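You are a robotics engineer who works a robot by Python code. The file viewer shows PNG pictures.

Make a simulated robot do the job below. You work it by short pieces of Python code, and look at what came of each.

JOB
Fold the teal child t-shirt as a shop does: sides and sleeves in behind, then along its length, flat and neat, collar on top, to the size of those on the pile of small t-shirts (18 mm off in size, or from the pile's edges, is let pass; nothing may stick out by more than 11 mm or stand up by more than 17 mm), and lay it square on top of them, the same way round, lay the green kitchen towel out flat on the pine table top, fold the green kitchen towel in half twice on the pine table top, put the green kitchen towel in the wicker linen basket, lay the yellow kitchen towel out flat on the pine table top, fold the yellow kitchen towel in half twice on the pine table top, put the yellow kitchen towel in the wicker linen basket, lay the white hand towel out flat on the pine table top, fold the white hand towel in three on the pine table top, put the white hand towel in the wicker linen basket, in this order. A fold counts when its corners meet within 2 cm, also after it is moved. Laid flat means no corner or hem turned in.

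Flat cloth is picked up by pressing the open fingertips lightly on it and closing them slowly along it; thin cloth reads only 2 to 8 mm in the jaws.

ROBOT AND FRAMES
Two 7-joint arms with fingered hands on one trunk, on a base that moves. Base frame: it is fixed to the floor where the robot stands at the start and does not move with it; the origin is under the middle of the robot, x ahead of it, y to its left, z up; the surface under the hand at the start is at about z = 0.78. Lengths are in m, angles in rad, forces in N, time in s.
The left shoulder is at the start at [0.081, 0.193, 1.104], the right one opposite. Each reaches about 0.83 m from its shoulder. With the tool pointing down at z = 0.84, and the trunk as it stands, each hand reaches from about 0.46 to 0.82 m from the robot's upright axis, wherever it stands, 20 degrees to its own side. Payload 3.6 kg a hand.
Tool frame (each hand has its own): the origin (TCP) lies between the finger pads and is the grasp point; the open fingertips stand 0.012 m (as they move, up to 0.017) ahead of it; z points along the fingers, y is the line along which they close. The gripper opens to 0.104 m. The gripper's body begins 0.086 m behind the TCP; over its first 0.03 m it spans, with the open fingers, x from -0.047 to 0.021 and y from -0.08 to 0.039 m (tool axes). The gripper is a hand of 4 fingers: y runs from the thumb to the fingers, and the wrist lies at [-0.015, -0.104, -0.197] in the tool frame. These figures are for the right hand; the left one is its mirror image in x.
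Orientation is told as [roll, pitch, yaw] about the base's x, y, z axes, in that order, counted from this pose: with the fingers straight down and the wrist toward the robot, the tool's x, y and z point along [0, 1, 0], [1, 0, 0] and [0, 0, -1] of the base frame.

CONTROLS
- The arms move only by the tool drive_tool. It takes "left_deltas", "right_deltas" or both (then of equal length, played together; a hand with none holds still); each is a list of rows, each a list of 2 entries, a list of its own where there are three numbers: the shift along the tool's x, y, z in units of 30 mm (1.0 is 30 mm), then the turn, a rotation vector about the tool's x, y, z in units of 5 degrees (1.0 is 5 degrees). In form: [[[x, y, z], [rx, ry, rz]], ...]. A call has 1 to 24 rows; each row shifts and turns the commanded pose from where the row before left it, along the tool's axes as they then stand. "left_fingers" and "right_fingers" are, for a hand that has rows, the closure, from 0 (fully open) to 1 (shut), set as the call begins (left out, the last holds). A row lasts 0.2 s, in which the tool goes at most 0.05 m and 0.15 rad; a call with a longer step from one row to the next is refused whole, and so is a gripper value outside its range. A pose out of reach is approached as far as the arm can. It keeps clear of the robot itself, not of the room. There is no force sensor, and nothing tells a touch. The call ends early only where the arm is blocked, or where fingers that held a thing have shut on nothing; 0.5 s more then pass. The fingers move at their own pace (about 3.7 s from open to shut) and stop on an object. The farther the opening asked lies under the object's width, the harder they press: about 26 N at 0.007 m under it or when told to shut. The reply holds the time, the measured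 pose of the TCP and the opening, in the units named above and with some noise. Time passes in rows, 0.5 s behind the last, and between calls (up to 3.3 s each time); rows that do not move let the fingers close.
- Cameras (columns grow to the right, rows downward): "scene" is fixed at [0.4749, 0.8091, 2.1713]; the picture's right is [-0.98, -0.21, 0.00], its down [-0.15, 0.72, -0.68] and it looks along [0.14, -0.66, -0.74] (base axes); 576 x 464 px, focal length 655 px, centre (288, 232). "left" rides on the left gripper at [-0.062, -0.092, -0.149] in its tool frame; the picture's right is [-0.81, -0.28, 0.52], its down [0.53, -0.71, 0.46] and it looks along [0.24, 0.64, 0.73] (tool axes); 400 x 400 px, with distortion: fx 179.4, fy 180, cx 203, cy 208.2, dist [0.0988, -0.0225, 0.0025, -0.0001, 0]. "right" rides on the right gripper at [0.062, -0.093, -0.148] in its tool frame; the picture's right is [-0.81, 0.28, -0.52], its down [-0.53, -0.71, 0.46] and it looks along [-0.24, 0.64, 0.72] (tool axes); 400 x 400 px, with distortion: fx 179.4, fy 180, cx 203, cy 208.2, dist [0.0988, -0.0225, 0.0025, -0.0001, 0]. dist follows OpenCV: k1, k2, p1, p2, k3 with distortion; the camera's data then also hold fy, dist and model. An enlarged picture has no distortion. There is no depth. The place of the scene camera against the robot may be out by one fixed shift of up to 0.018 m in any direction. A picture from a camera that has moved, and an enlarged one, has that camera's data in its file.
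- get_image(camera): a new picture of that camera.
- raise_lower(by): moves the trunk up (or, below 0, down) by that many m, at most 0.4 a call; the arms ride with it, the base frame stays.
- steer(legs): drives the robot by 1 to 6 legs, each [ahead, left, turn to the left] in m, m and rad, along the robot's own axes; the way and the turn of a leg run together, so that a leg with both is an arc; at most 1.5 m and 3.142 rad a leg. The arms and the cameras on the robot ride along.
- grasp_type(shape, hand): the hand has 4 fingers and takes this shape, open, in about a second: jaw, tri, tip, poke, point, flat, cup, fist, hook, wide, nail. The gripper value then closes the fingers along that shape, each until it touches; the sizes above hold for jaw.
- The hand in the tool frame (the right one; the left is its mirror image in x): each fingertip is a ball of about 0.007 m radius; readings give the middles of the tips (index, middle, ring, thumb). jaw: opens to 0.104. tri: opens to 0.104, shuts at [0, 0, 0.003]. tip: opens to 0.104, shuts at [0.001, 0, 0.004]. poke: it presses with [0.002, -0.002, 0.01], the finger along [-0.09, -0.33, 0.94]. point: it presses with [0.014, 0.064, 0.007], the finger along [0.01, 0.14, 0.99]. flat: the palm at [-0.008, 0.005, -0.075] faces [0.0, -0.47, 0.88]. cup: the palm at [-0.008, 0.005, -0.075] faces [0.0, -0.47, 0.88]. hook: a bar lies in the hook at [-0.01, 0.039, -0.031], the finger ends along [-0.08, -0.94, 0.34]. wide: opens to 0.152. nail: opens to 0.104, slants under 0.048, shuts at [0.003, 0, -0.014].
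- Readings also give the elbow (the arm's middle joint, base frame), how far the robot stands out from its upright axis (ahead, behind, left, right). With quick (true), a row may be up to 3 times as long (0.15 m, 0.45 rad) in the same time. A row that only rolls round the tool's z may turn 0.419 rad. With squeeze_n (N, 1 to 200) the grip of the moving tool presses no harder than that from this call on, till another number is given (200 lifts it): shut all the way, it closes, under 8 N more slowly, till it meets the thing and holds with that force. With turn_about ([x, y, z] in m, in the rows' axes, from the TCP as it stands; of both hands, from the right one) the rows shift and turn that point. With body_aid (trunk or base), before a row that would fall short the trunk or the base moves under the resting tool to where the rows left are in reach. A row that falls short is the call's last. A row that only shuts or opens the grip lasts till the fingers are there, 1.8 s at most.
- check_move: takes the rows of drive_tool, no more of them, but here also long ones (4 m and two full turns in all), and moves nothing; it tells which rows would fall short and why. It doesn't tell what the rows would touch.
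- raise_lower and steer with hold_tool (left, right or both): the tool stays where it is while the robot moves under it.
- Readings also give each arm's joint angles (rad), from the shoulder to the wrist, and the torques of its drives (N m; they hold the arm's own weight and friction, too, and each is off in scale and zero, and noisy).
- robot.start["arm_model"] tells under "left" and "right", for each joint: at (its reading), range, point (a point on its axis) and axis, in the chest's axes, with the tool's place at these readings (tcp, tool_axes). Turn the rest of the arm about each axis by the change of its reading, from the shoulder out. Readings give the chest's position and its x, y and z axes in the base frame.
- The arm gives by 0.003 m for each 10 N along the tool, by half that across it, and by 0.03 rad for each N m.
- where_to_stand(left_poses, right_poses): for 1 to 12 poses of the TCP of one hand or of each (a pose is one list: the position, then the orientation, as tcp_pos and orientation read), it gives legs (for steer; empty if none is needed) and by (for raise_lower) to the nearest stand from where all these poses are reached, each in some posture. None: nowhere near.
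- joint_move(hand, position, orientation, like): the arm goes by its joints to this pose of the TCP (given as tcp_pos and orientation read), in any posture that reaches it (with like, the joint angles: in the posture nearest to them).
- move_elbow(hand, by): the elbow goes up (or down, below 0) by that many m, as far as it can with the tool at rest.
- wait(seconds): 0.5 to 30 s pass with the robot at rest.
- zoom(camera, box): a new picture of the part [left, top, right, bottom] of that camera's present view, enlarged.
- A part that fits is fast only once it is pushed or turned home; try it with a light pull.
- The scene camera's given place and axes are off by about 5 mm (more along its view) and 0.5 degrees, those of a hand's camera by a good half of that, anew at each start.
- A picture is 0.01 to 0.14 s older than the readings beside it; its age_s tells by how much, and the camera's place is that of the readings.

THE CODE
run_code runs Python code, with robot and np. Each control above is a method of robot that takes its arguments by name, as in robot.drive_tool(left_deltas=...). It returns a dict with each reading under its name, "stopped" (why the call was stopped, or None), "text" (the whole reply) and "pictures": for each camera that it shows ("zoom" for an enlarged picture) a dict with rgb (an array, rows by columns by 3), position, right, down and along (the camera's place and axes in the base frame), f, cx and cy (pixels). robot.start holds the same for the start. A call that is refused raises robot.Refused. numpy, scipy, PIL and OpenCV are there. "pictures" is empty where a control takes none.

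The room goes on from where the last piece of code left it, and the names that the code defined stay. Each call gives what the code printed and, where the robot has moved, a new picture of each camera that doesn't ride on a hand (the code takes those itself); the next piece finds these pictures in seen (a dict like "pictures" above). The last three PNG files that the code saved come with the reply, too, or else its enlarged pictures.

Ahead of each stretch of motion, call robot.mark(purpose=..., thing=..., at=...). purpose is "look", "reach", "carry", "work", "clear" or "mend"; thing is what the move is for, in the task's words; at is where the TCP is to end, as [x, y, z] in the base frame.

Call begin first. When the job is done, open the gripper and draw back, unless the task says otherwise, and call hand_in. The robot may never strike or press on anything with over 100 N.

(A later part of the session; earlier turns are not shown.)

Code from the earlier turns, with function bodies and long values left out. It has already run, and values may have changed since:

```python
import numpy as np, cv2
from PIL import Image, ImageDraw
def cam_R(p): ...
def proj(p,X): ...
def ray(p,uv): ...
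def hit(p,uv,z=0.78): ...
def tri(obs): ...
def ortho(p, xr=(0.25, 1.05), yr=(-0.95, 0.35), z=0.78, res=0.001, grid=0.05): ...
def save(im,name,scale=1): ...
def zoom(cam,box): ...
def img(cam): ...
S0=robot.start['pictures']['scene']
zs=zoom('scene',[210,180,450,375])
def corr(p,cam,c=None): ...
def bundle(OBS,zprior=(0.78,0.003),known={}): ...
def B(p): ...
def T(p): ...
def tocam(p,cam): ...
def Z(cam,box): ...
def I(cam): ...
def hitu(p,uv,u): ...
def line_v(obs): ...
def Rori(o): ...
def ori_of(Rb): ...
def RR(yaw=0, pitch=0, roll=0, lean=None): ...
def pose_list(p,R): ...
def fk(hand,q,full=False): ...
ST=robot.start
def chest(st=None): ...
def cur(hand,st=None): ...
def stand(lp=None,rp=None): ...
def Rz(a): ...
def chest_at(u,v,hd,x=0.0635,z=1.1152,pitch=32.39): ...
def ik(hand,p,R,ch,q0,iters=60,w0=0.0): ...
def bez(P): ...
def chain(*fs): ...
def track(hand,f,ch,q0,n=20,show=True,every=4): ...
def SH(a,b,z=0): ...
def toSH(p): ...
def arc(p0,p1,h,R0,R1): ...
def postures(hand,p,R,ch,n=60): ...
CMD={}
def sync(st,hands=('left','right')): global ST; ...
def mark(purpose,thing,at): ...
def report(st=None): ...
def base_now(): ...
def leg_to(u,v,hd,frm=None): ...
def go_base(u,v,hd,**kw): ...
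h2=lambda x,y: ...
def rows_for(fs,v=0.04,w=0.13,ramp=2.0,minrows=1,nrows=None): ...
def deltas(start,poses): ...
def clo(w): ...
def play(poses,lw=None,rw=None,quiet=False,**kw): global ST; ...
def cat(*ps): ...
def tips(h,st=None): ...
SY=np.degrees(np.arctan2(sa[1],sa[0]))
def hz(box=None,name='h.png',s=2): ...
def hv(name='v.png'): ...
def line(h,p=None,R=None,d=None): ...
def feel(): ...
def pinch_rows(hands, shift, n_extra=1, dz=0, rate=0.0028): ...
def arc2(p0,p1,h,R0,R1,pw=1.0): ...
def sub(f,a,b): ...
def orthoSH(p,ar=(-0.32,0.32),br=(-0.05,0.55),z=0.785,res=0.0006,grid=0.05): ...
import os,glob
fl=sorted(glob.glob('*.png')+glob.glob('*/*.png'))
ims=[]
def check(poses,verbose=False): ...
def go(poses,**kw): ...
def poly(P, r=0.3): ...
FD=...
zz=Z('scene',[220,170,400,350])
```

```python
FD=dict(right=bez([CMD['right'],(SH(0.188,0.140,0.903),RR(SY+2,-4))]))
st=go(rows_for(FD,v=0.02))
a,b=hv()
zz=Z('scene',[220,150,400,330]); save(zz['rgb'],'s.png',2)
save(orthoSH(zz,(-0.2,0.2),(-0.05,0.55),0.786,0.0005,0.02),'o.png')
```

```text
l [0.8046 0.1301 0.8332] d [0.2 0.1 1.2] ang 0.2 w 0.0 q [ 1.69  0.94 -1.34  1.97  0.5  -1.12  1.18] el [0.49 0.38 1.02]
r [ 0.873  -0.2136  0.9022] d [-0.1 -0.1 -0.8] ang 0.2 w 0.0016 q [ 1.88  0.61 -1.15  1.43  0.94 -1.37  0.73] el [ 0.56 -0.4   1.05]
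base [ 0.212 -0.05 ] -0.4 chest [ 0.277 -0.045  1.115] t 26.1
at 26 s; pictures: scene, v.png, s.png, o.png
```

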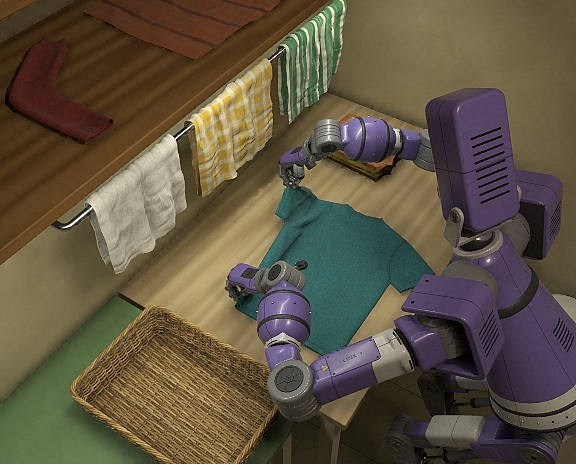

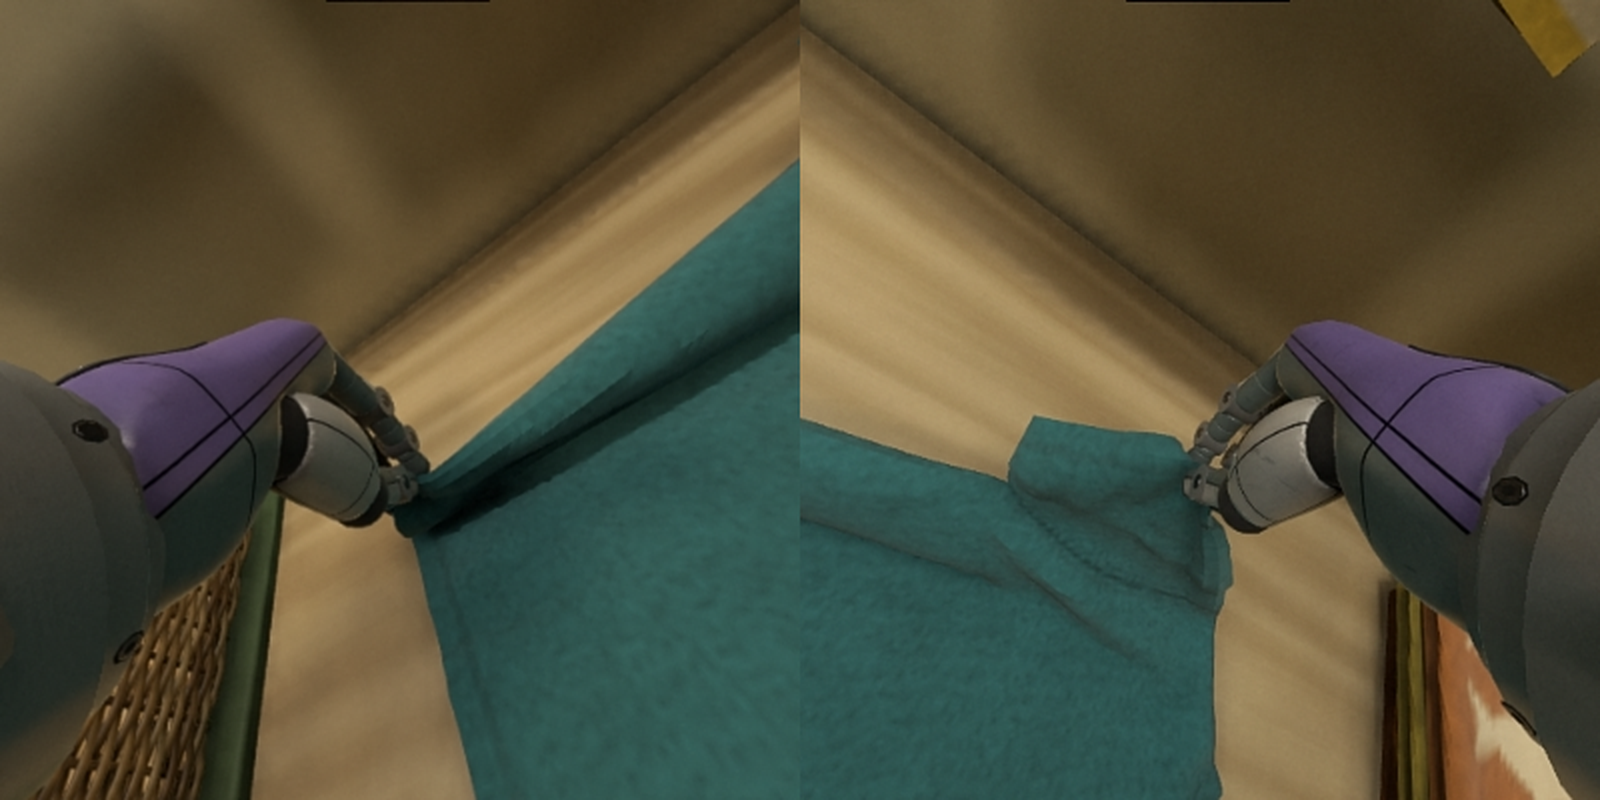

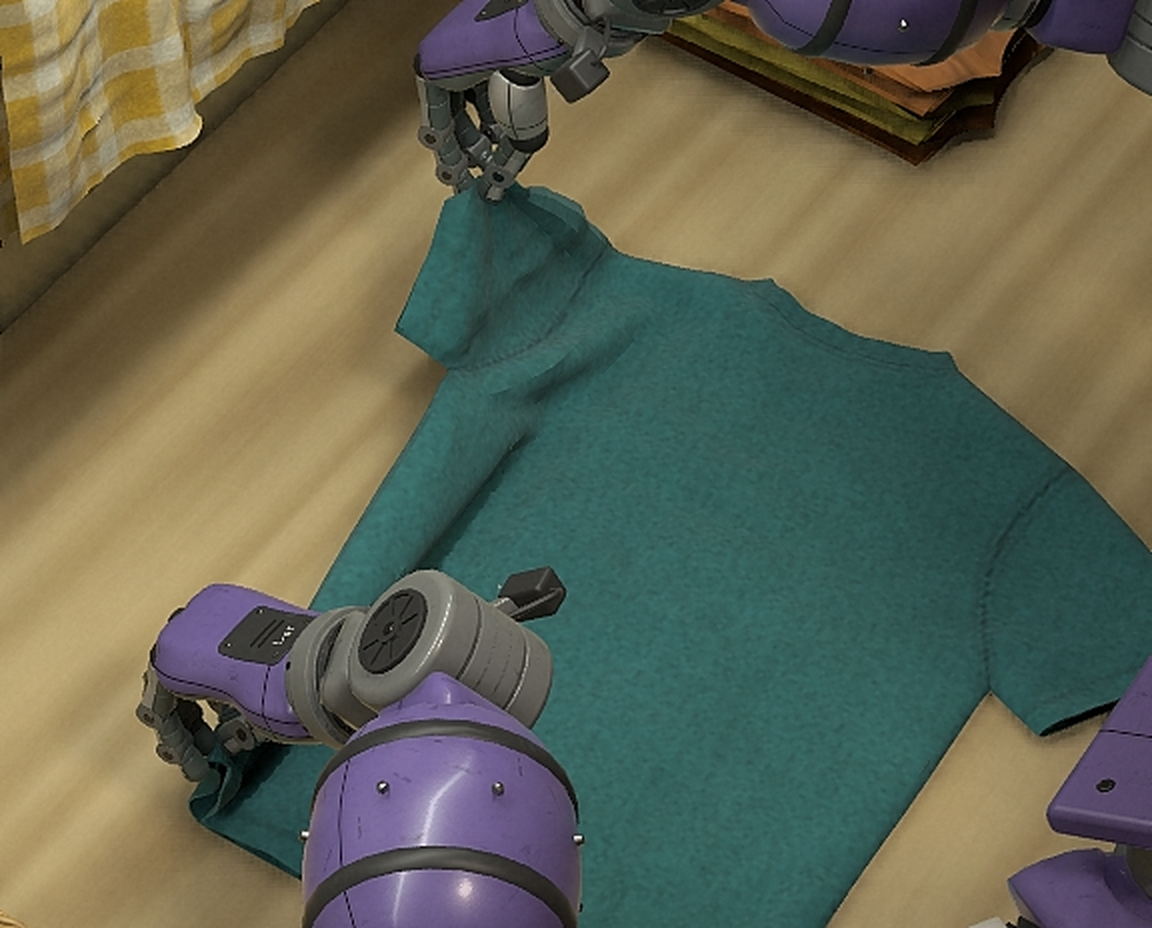

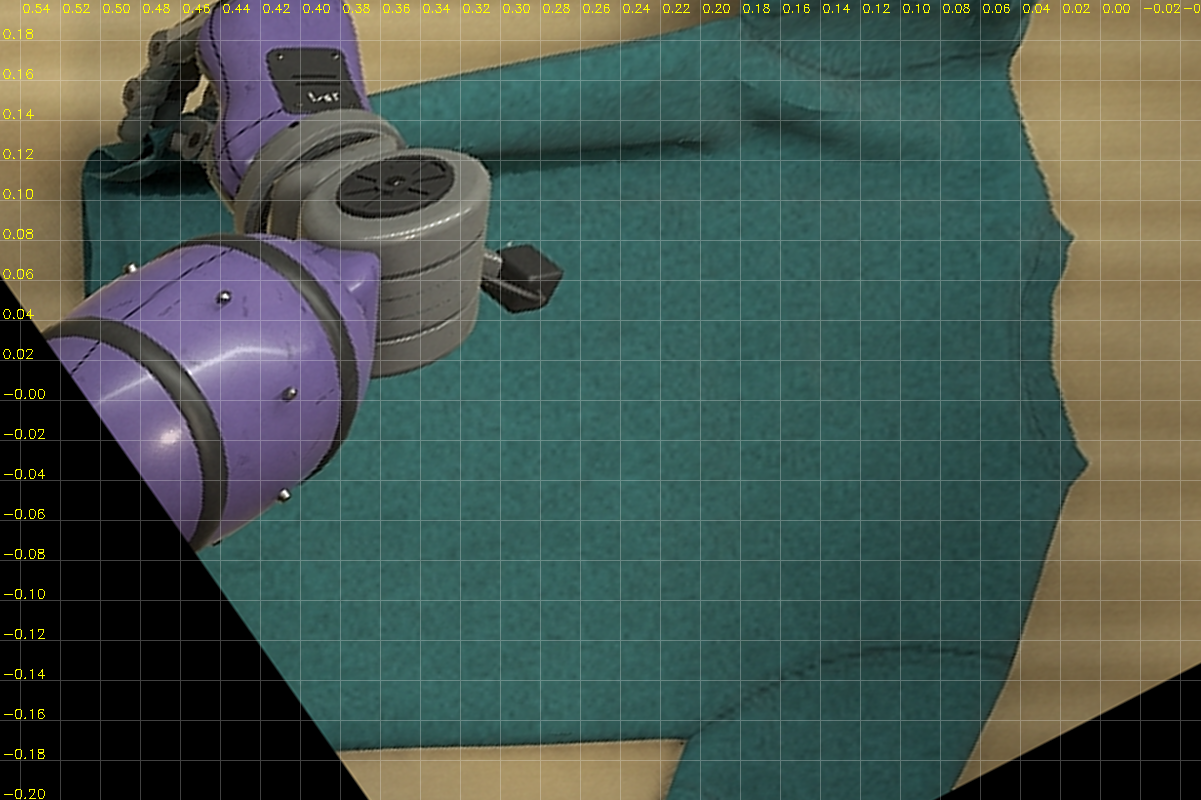

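```python
FD=dict(left=poly([CMD['left'],(SH(0.092,0.482,0.839),RR(SY,14)),(SH(0.048,0.482,0.803),RR(SY,28))]),
        right=poly([CMD['right'],(SH(0.112,0.131,0.924),RR(SY+3,2)),(SH(-0.006,0.129,0.806),RR(SY+8,22))]))
mark('work','teal child t-shirt',SH(-0.006,0.129,0.806))
st=go(rows_for(FD,v=0.025))
a,b=hv()
zz=Z('scene',[220,170,400,350]); save(zz['rgb'],'s.png',2)
save(orthoSH(zz,(-0.2,0.2),(-0.05,0.55),0.786,0.0005,0.02),'o.png')
```

```text
l [0.7443 0.1329 0.8034] d [-0.2  0.   0.4] ang 0.3 w 0.0 q [ 1.41  1.07 -1.41  2.23 -0.16 -1.13  1.55] el [0.43 0.41 0.99]
r [ 0.6783 -0.2176  0.8057] d [-0.5  0.5 -0.3] ang 0.4 w 0.0016 q [ 1.28  1.16 -1.3   2.42 -0.05 -1.14  1.42] el [ 0.39 -0.51  1.  ]
base [ 0.212 -0.05 ] -0.4 chest [ 0.277 -0.045  1.114] t 29.2
at 29 s; pictures: scene, v.png, s.png, o.png
```

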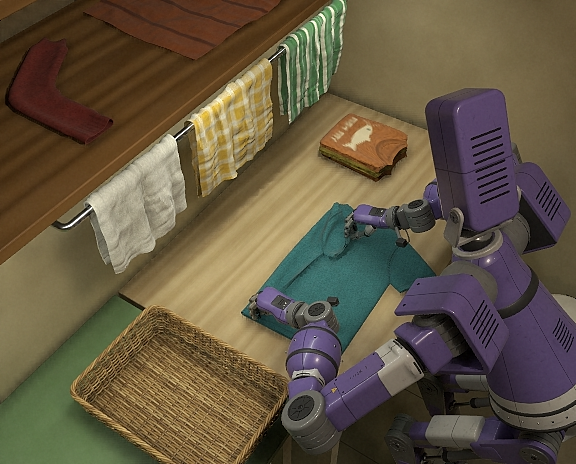

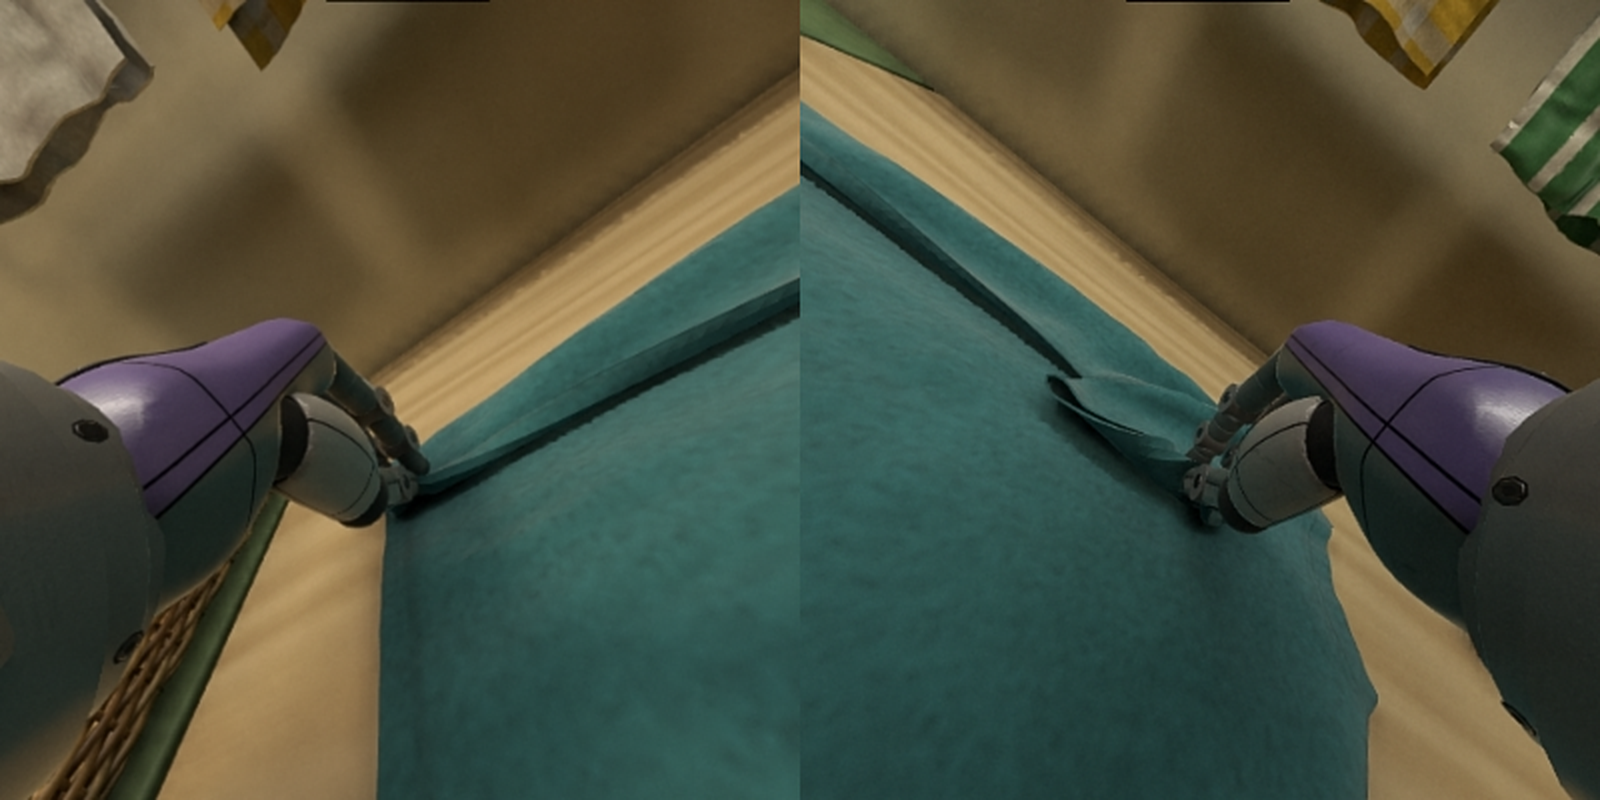

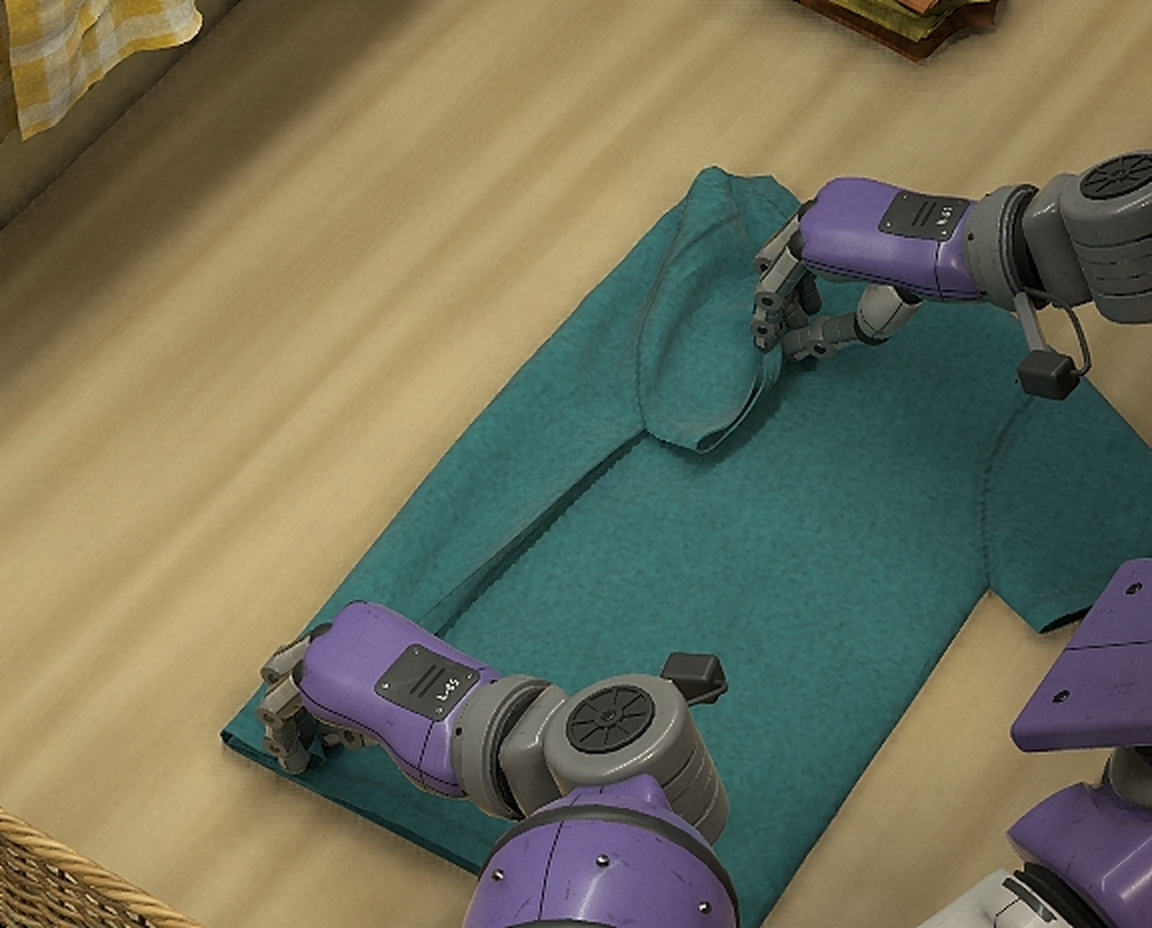

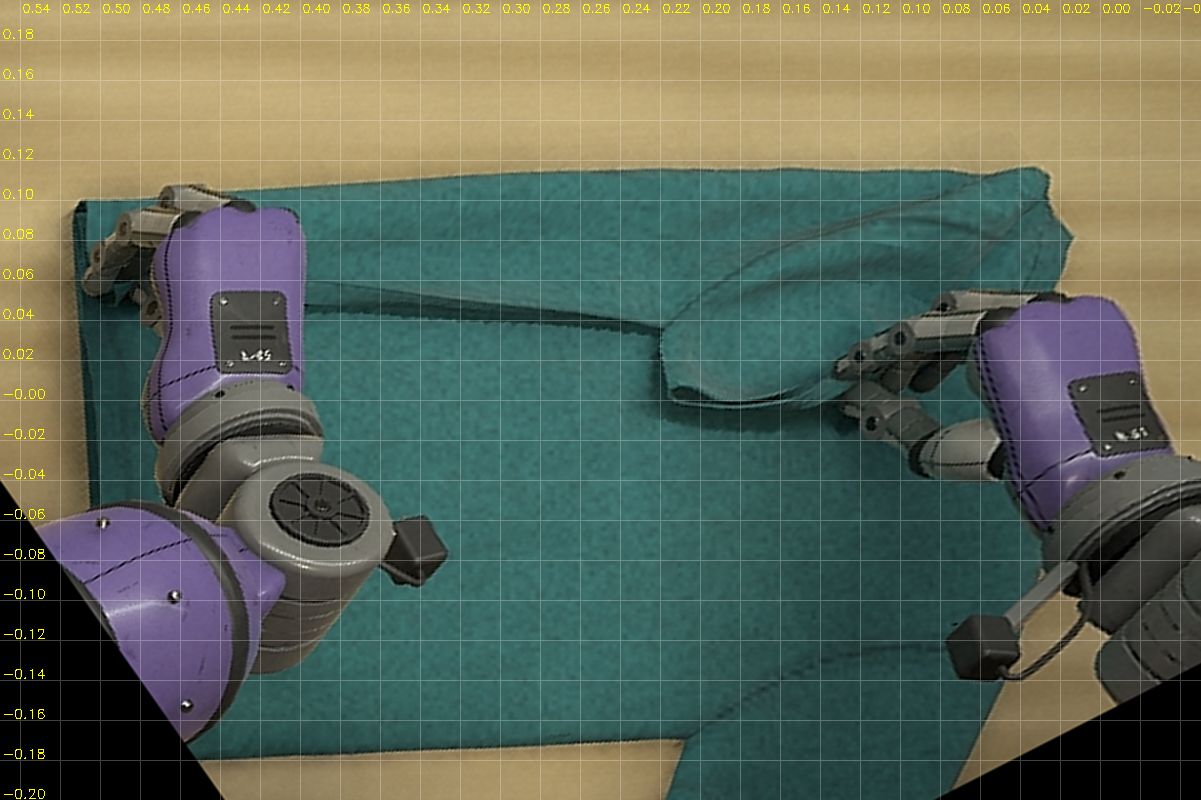

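```python
FD=dict(left=line('left',SH(0.046,0.482,0.802)),right=line('right',SH(-0.022,0.129,0.803),RR(SY+10,22)))
st=go(rows_for(FD,v=0.01,ramp=1),quiet=True)
mark('clear','teal child t-shirt',CMD['right'][0])
st=play({h:[CMD[h]]*3 for h in('left','right')},lw=0.03,rw=0.03); feel()
a,b=hz([130,160,290,320])
zz=Z('scene',[220,170,400,350]); save(zz['rgb'],'s.png',2)
save(orthoSH(zz,(-0.2,0.2),(-0.05,0.55),0.786,0.0005,0.02),'o.png')
```

```text
l [0.7426 0.1327 0.8033] d [ 0.1 -0.3  1.3] ang 0.3 w 0.0304 q [ 1.41  1.07 -1.41  2.23 -0.16 -1.13  1.55] el [0.43 0.41 0.99]
r [ 0.6629 -0.2176  0.8029] d [ 0.1 -0.  -0.1] ang 0.3 w 0.0316 q [ 1.25  1.2  -1.31  2.45 -0.09 -1.11  1.43] el [ 0.38 -0.52  1.  ]
base [ 0.212 -0.05 ] -0.4 chest [ 0.277 -0.045  1.114] t 32.1
l tips [[-5.5, 22.3, 3.8], [10.7, 22.2, 4.0], [27.2, 22.8, 0.7], [-0.2, -21.3, 3.0]] tq [8.62, 4.59, 4.32, 2.53, -0.31, -0.03, 0.1] tipz [0.8034 0.8031 0.8063 0.7836]
r tips [[6.0, 22.0, 3.2], [-11.2, 21.6, 3.4], [-27.7, 22.3, 0.0], [0.0, -22.9, 3.1]] tq [6.13, 5.41, 3.97, 4.78, -0.72, 0.13, 0.12] tipz [0.8011 0.8007 0.8041 0.7845]
at 32 s; pictures: scene, h.png, s.png, o.png
```

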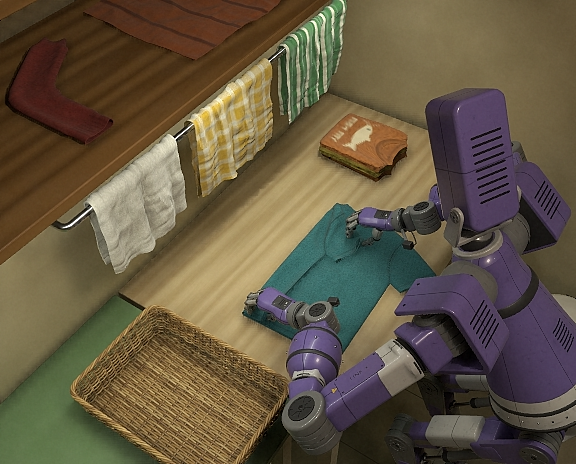

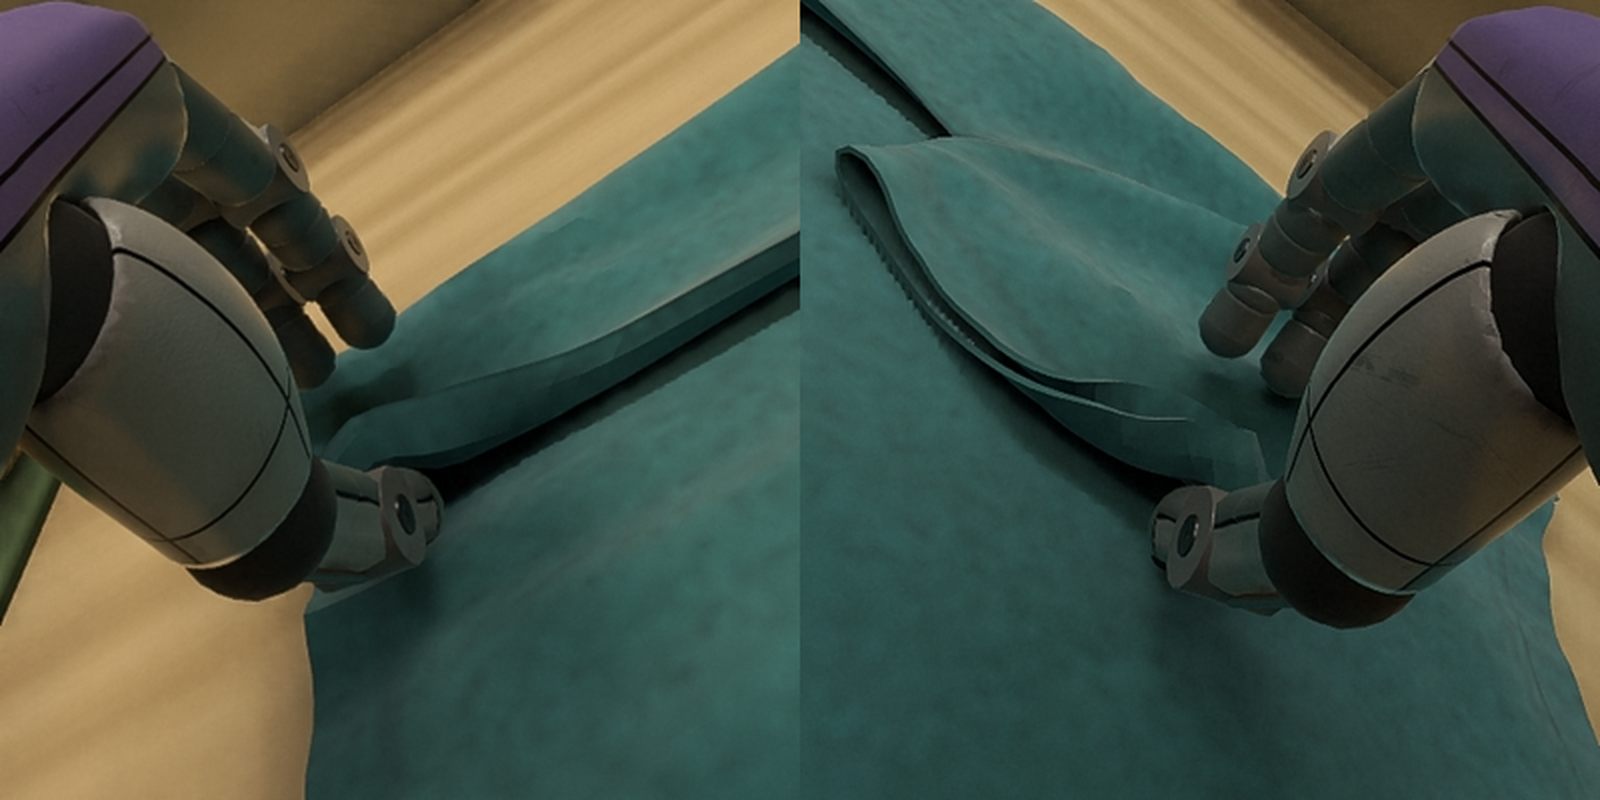

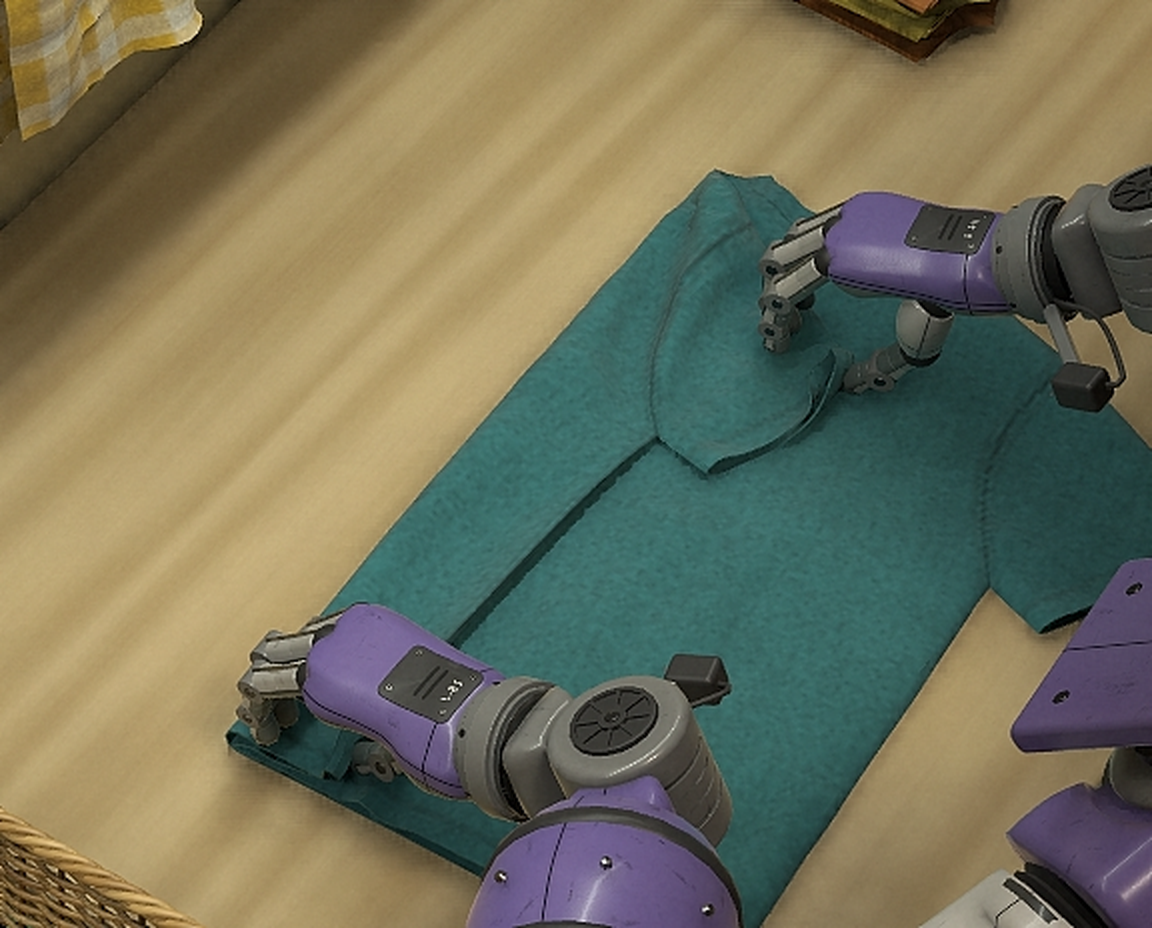

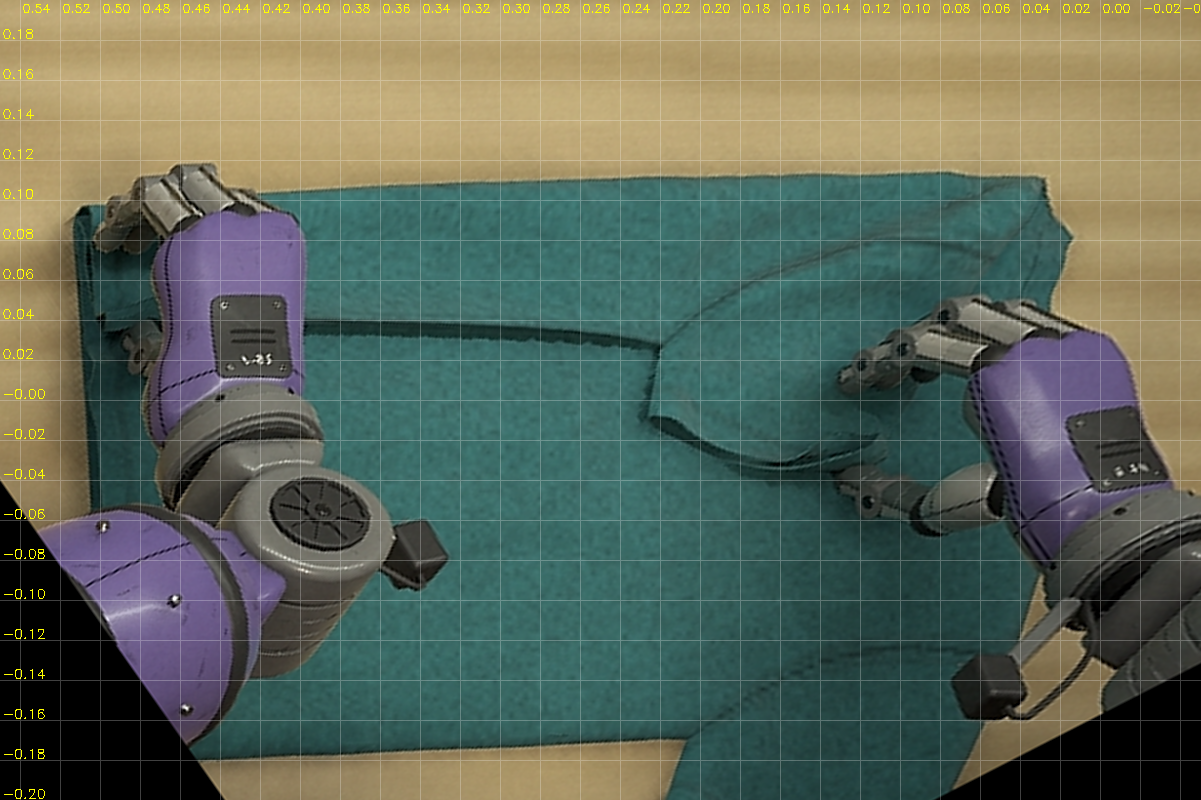

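```python
FD=dict(left=poly([CMD['left'],(SH(0.036,0.482,0.8035),RR(SY,4)),(SH(-0.012,0.482,0.8025),RR(SY,0)),(SH(-0.04,0.48,0.85),RR(SY,0))],0.25),
        right=poly([CMD['right'],(SH(-0.034,0.130,0.8035),RR(SY+6,0)),(SH(-0.088,0.128,0.8025),RR(SY+6,-5)),(SH(-0.11,0.128,0.85),RR(SY+10,-10))],0.25))
mark('clear','teal child t-shirt',SH(-0.11,0.128,0.85))
st=go(rows_for(FD,v=0.018))
a,b=hv()
zz=Z('scene',[220,170,400,350]); save(zz['rgb'],'s.png',2)
save(orthoSH(zz,(-0.2,0.2),(-0.05,0.55),0.786,0.0005,0.02),'o.png')
```

```text
right hand would fall short: row 7, 8, 9, 10 (row 7: joint 4 at its end (1 is at the shoulder); short by 0.003 m and 0.0 rad; the last pose is in reach with the trunk moved by 0.05 m; with body_aid the robot looks for a place from which the rows are in reach)
Traceback (most recent call last):
  File "code32", line 5, in <module>
    st=go(rows_for(FD,v=0.018))
  File "code28", line 9, in go
    if not check(poses): raise RuntimeError('not in reach')
                         ^^^^^^^^^^^^^^^^^^^^^^^^^^^^^^^^^^
RuntimeError: not in reach
at 32 s; pictures: scene
```

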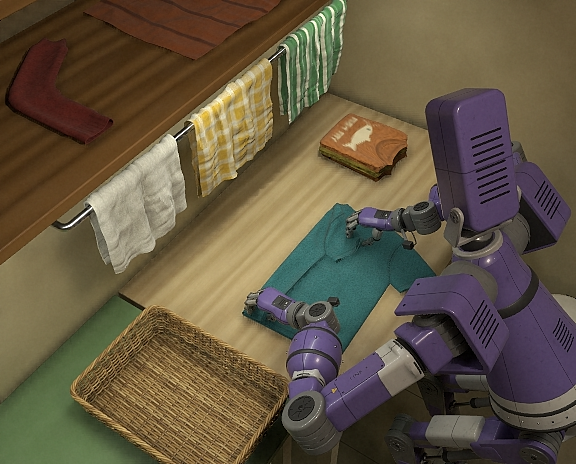

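```python
FD=dict(left=bez([CMD['left'],(SH(0.03,0.482,0.804),RR(SY,10)),(SH(0.02,0.482,0.803),RR(SY,0))]),
        right=bez([CMD['right'],(SH(-0.032,0.130,0.804),RR(SY+8,8)),(SH(-0.045,0.13,0.803),RR(SY+8,0))]))
st=go(rows_for(FD,v=0.018),quiet=True); feel()
mark('reach','teal child t-shirt',CMD['right'][0]-[0.18,0,0])
st=go_base(0.032,-0.045,0)
a,b=hv()
zz=Z('scene',[220,170,460,380]); save(zz['rgb'],'s.png',2)
save(orthoSH(zz,(-0.3,0.15),(-0.05,0.55),0.786,0.0005,0.02),'o.png')
```

```text
l tips [[-5.5, 22.3, 3.8], [10.7, 22.2, 4.0], [27.2, 22.8, 0.7], [0.2, -23.1, 2.7]] tq [11.14, 3.15, 5.81, 2.26, -0.36, 0.23, 0.11] tipz [0.7931 0.7928 0.7961 0.7941]
r tips [[6.0, 22.0, 3.2], [-11.2, 21.6, 3.4], [-27.7, 22.3, 0.0], [0.0, -22.9, 3.1]] tq [7.08, 4.42, 4.3, 3.73, -0.62, 0.34, 0.14] tipz [0.7928 0.7925 0.7959 0.7928]
l [0.5372 0.1432 0.8037] d [0. 0. 0.] ang 0.0 w 0.0316 q [ 1.66  1.03 -1.38  2.16  0.65 -1.25  1.21] el [0.28 0.41 1.02]
r [ 0.4626 -0.2064  0.8031] d [0. 0. 0.] ang 0.0 w 0.0316 q [ 1.44  1.12 -1.25  2.42  0.55 -1.32  1.21] el [ 0.25 -0.5   1.01]
base [ 0.038 -0.037] 0.1 chest [ 0.098 -0.039  1.115] t 35.6
at 36 s; pictures: scene, v.png, s.png, o.png
```

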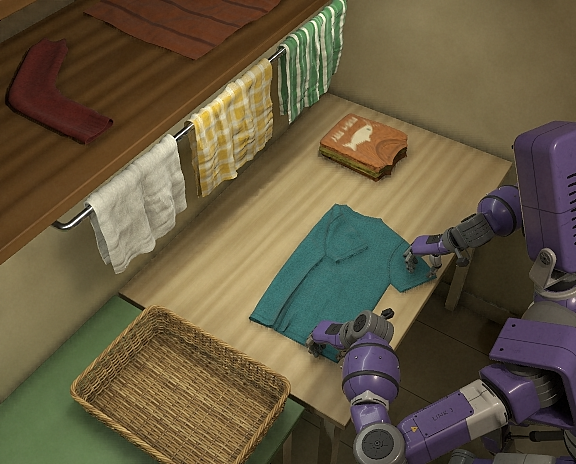

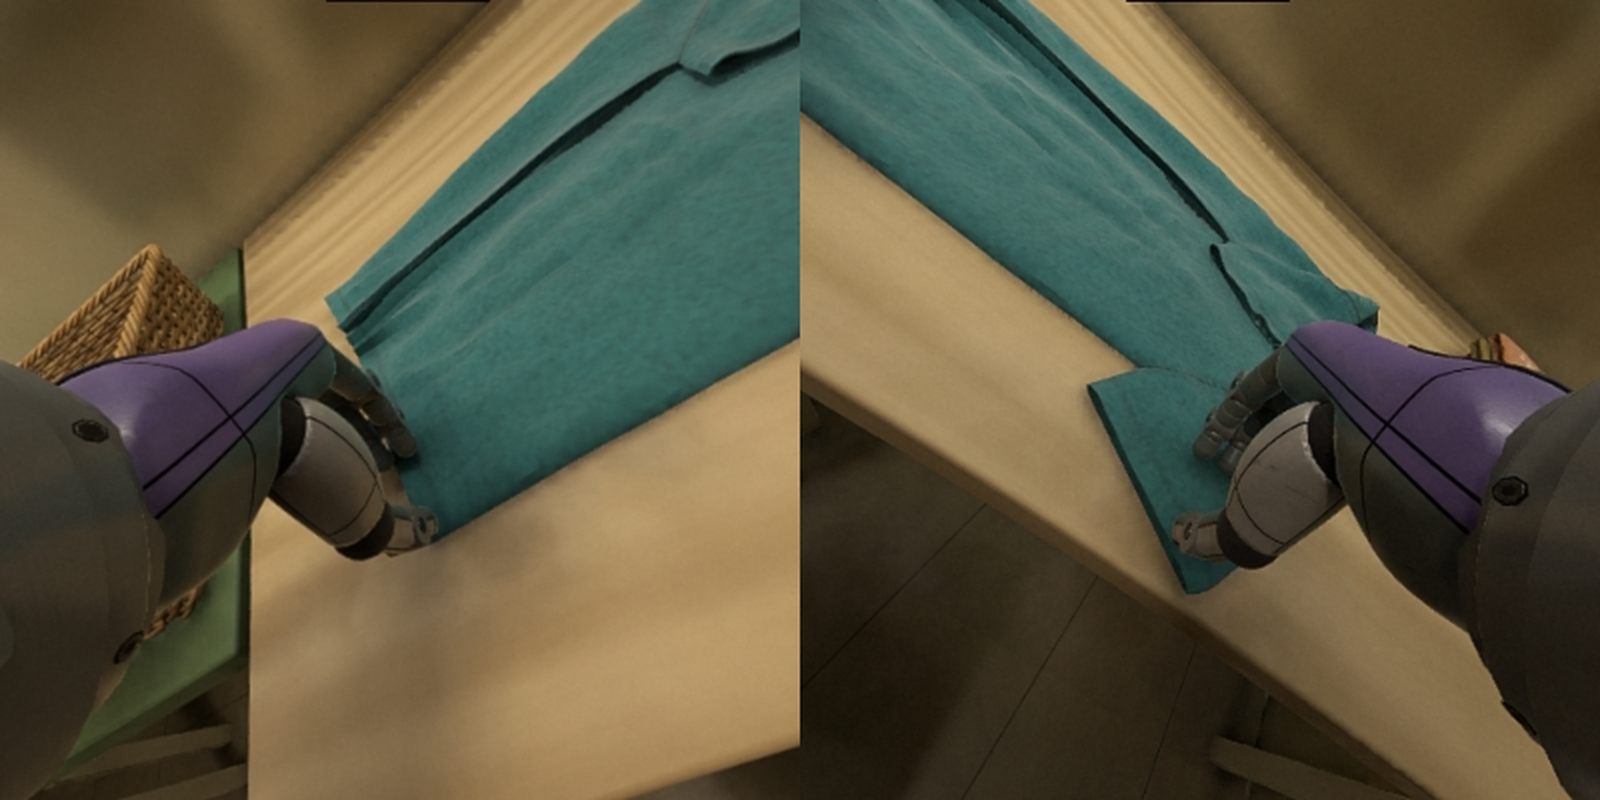

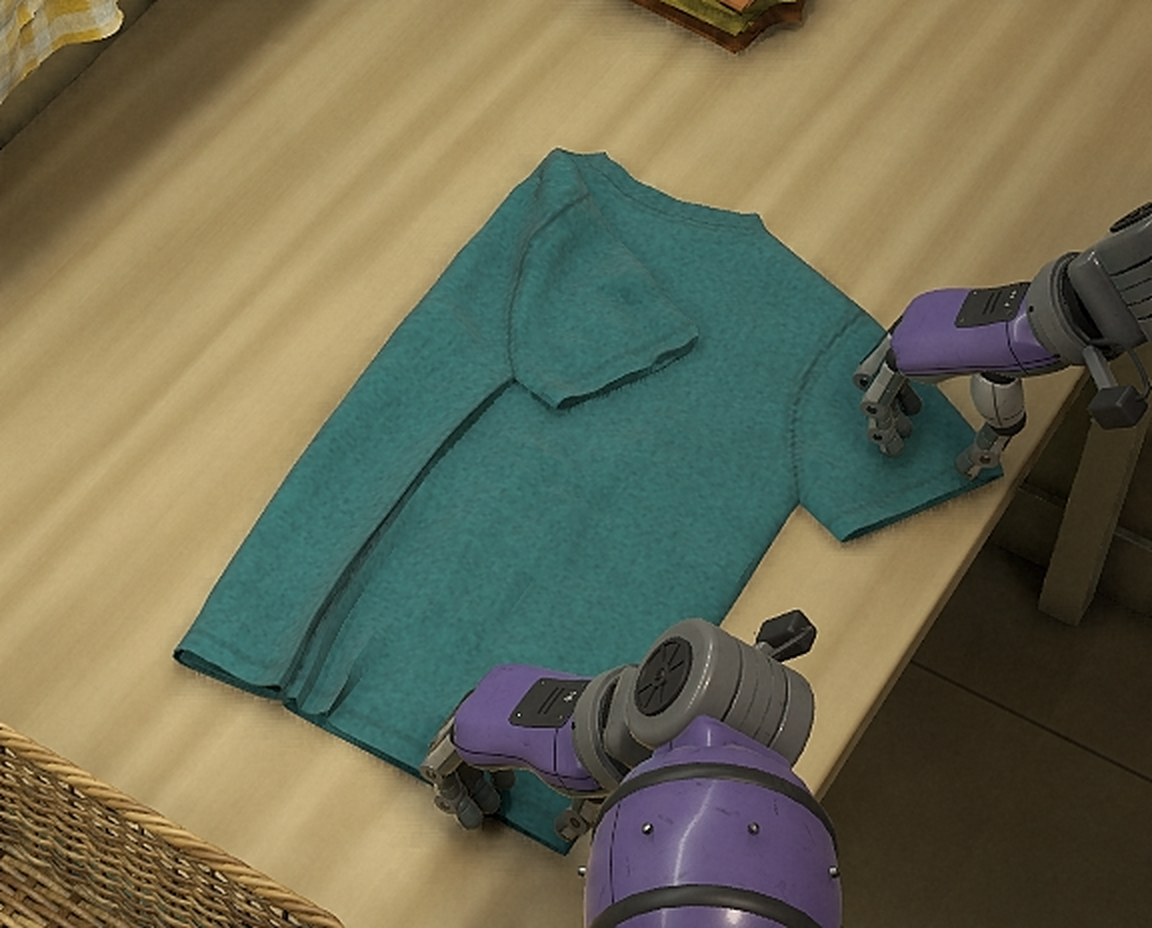

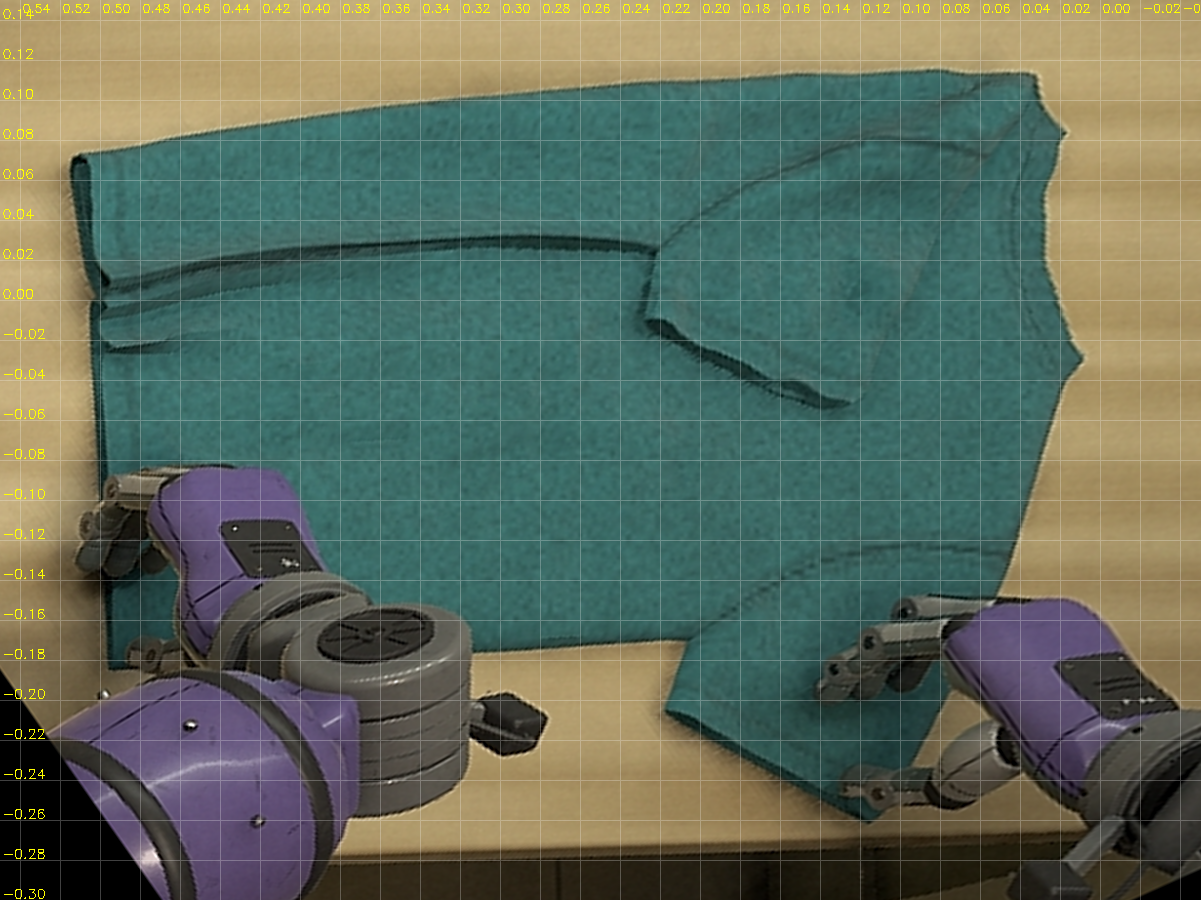

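```python
zz=Z('scene',[235,285,331,365]); save(zz['rgb'],'s.png',2)
za=Z('left',[140,110,240,210]); save(za['rgb'],'a.png',2)
save(orthoSH(zz,(-0.1,0.12),(0.36,0.54),0.785,0.00025,0.01),'o.png')
```

```text
at 36 s; pictures: s.png, a.png, o.png
```

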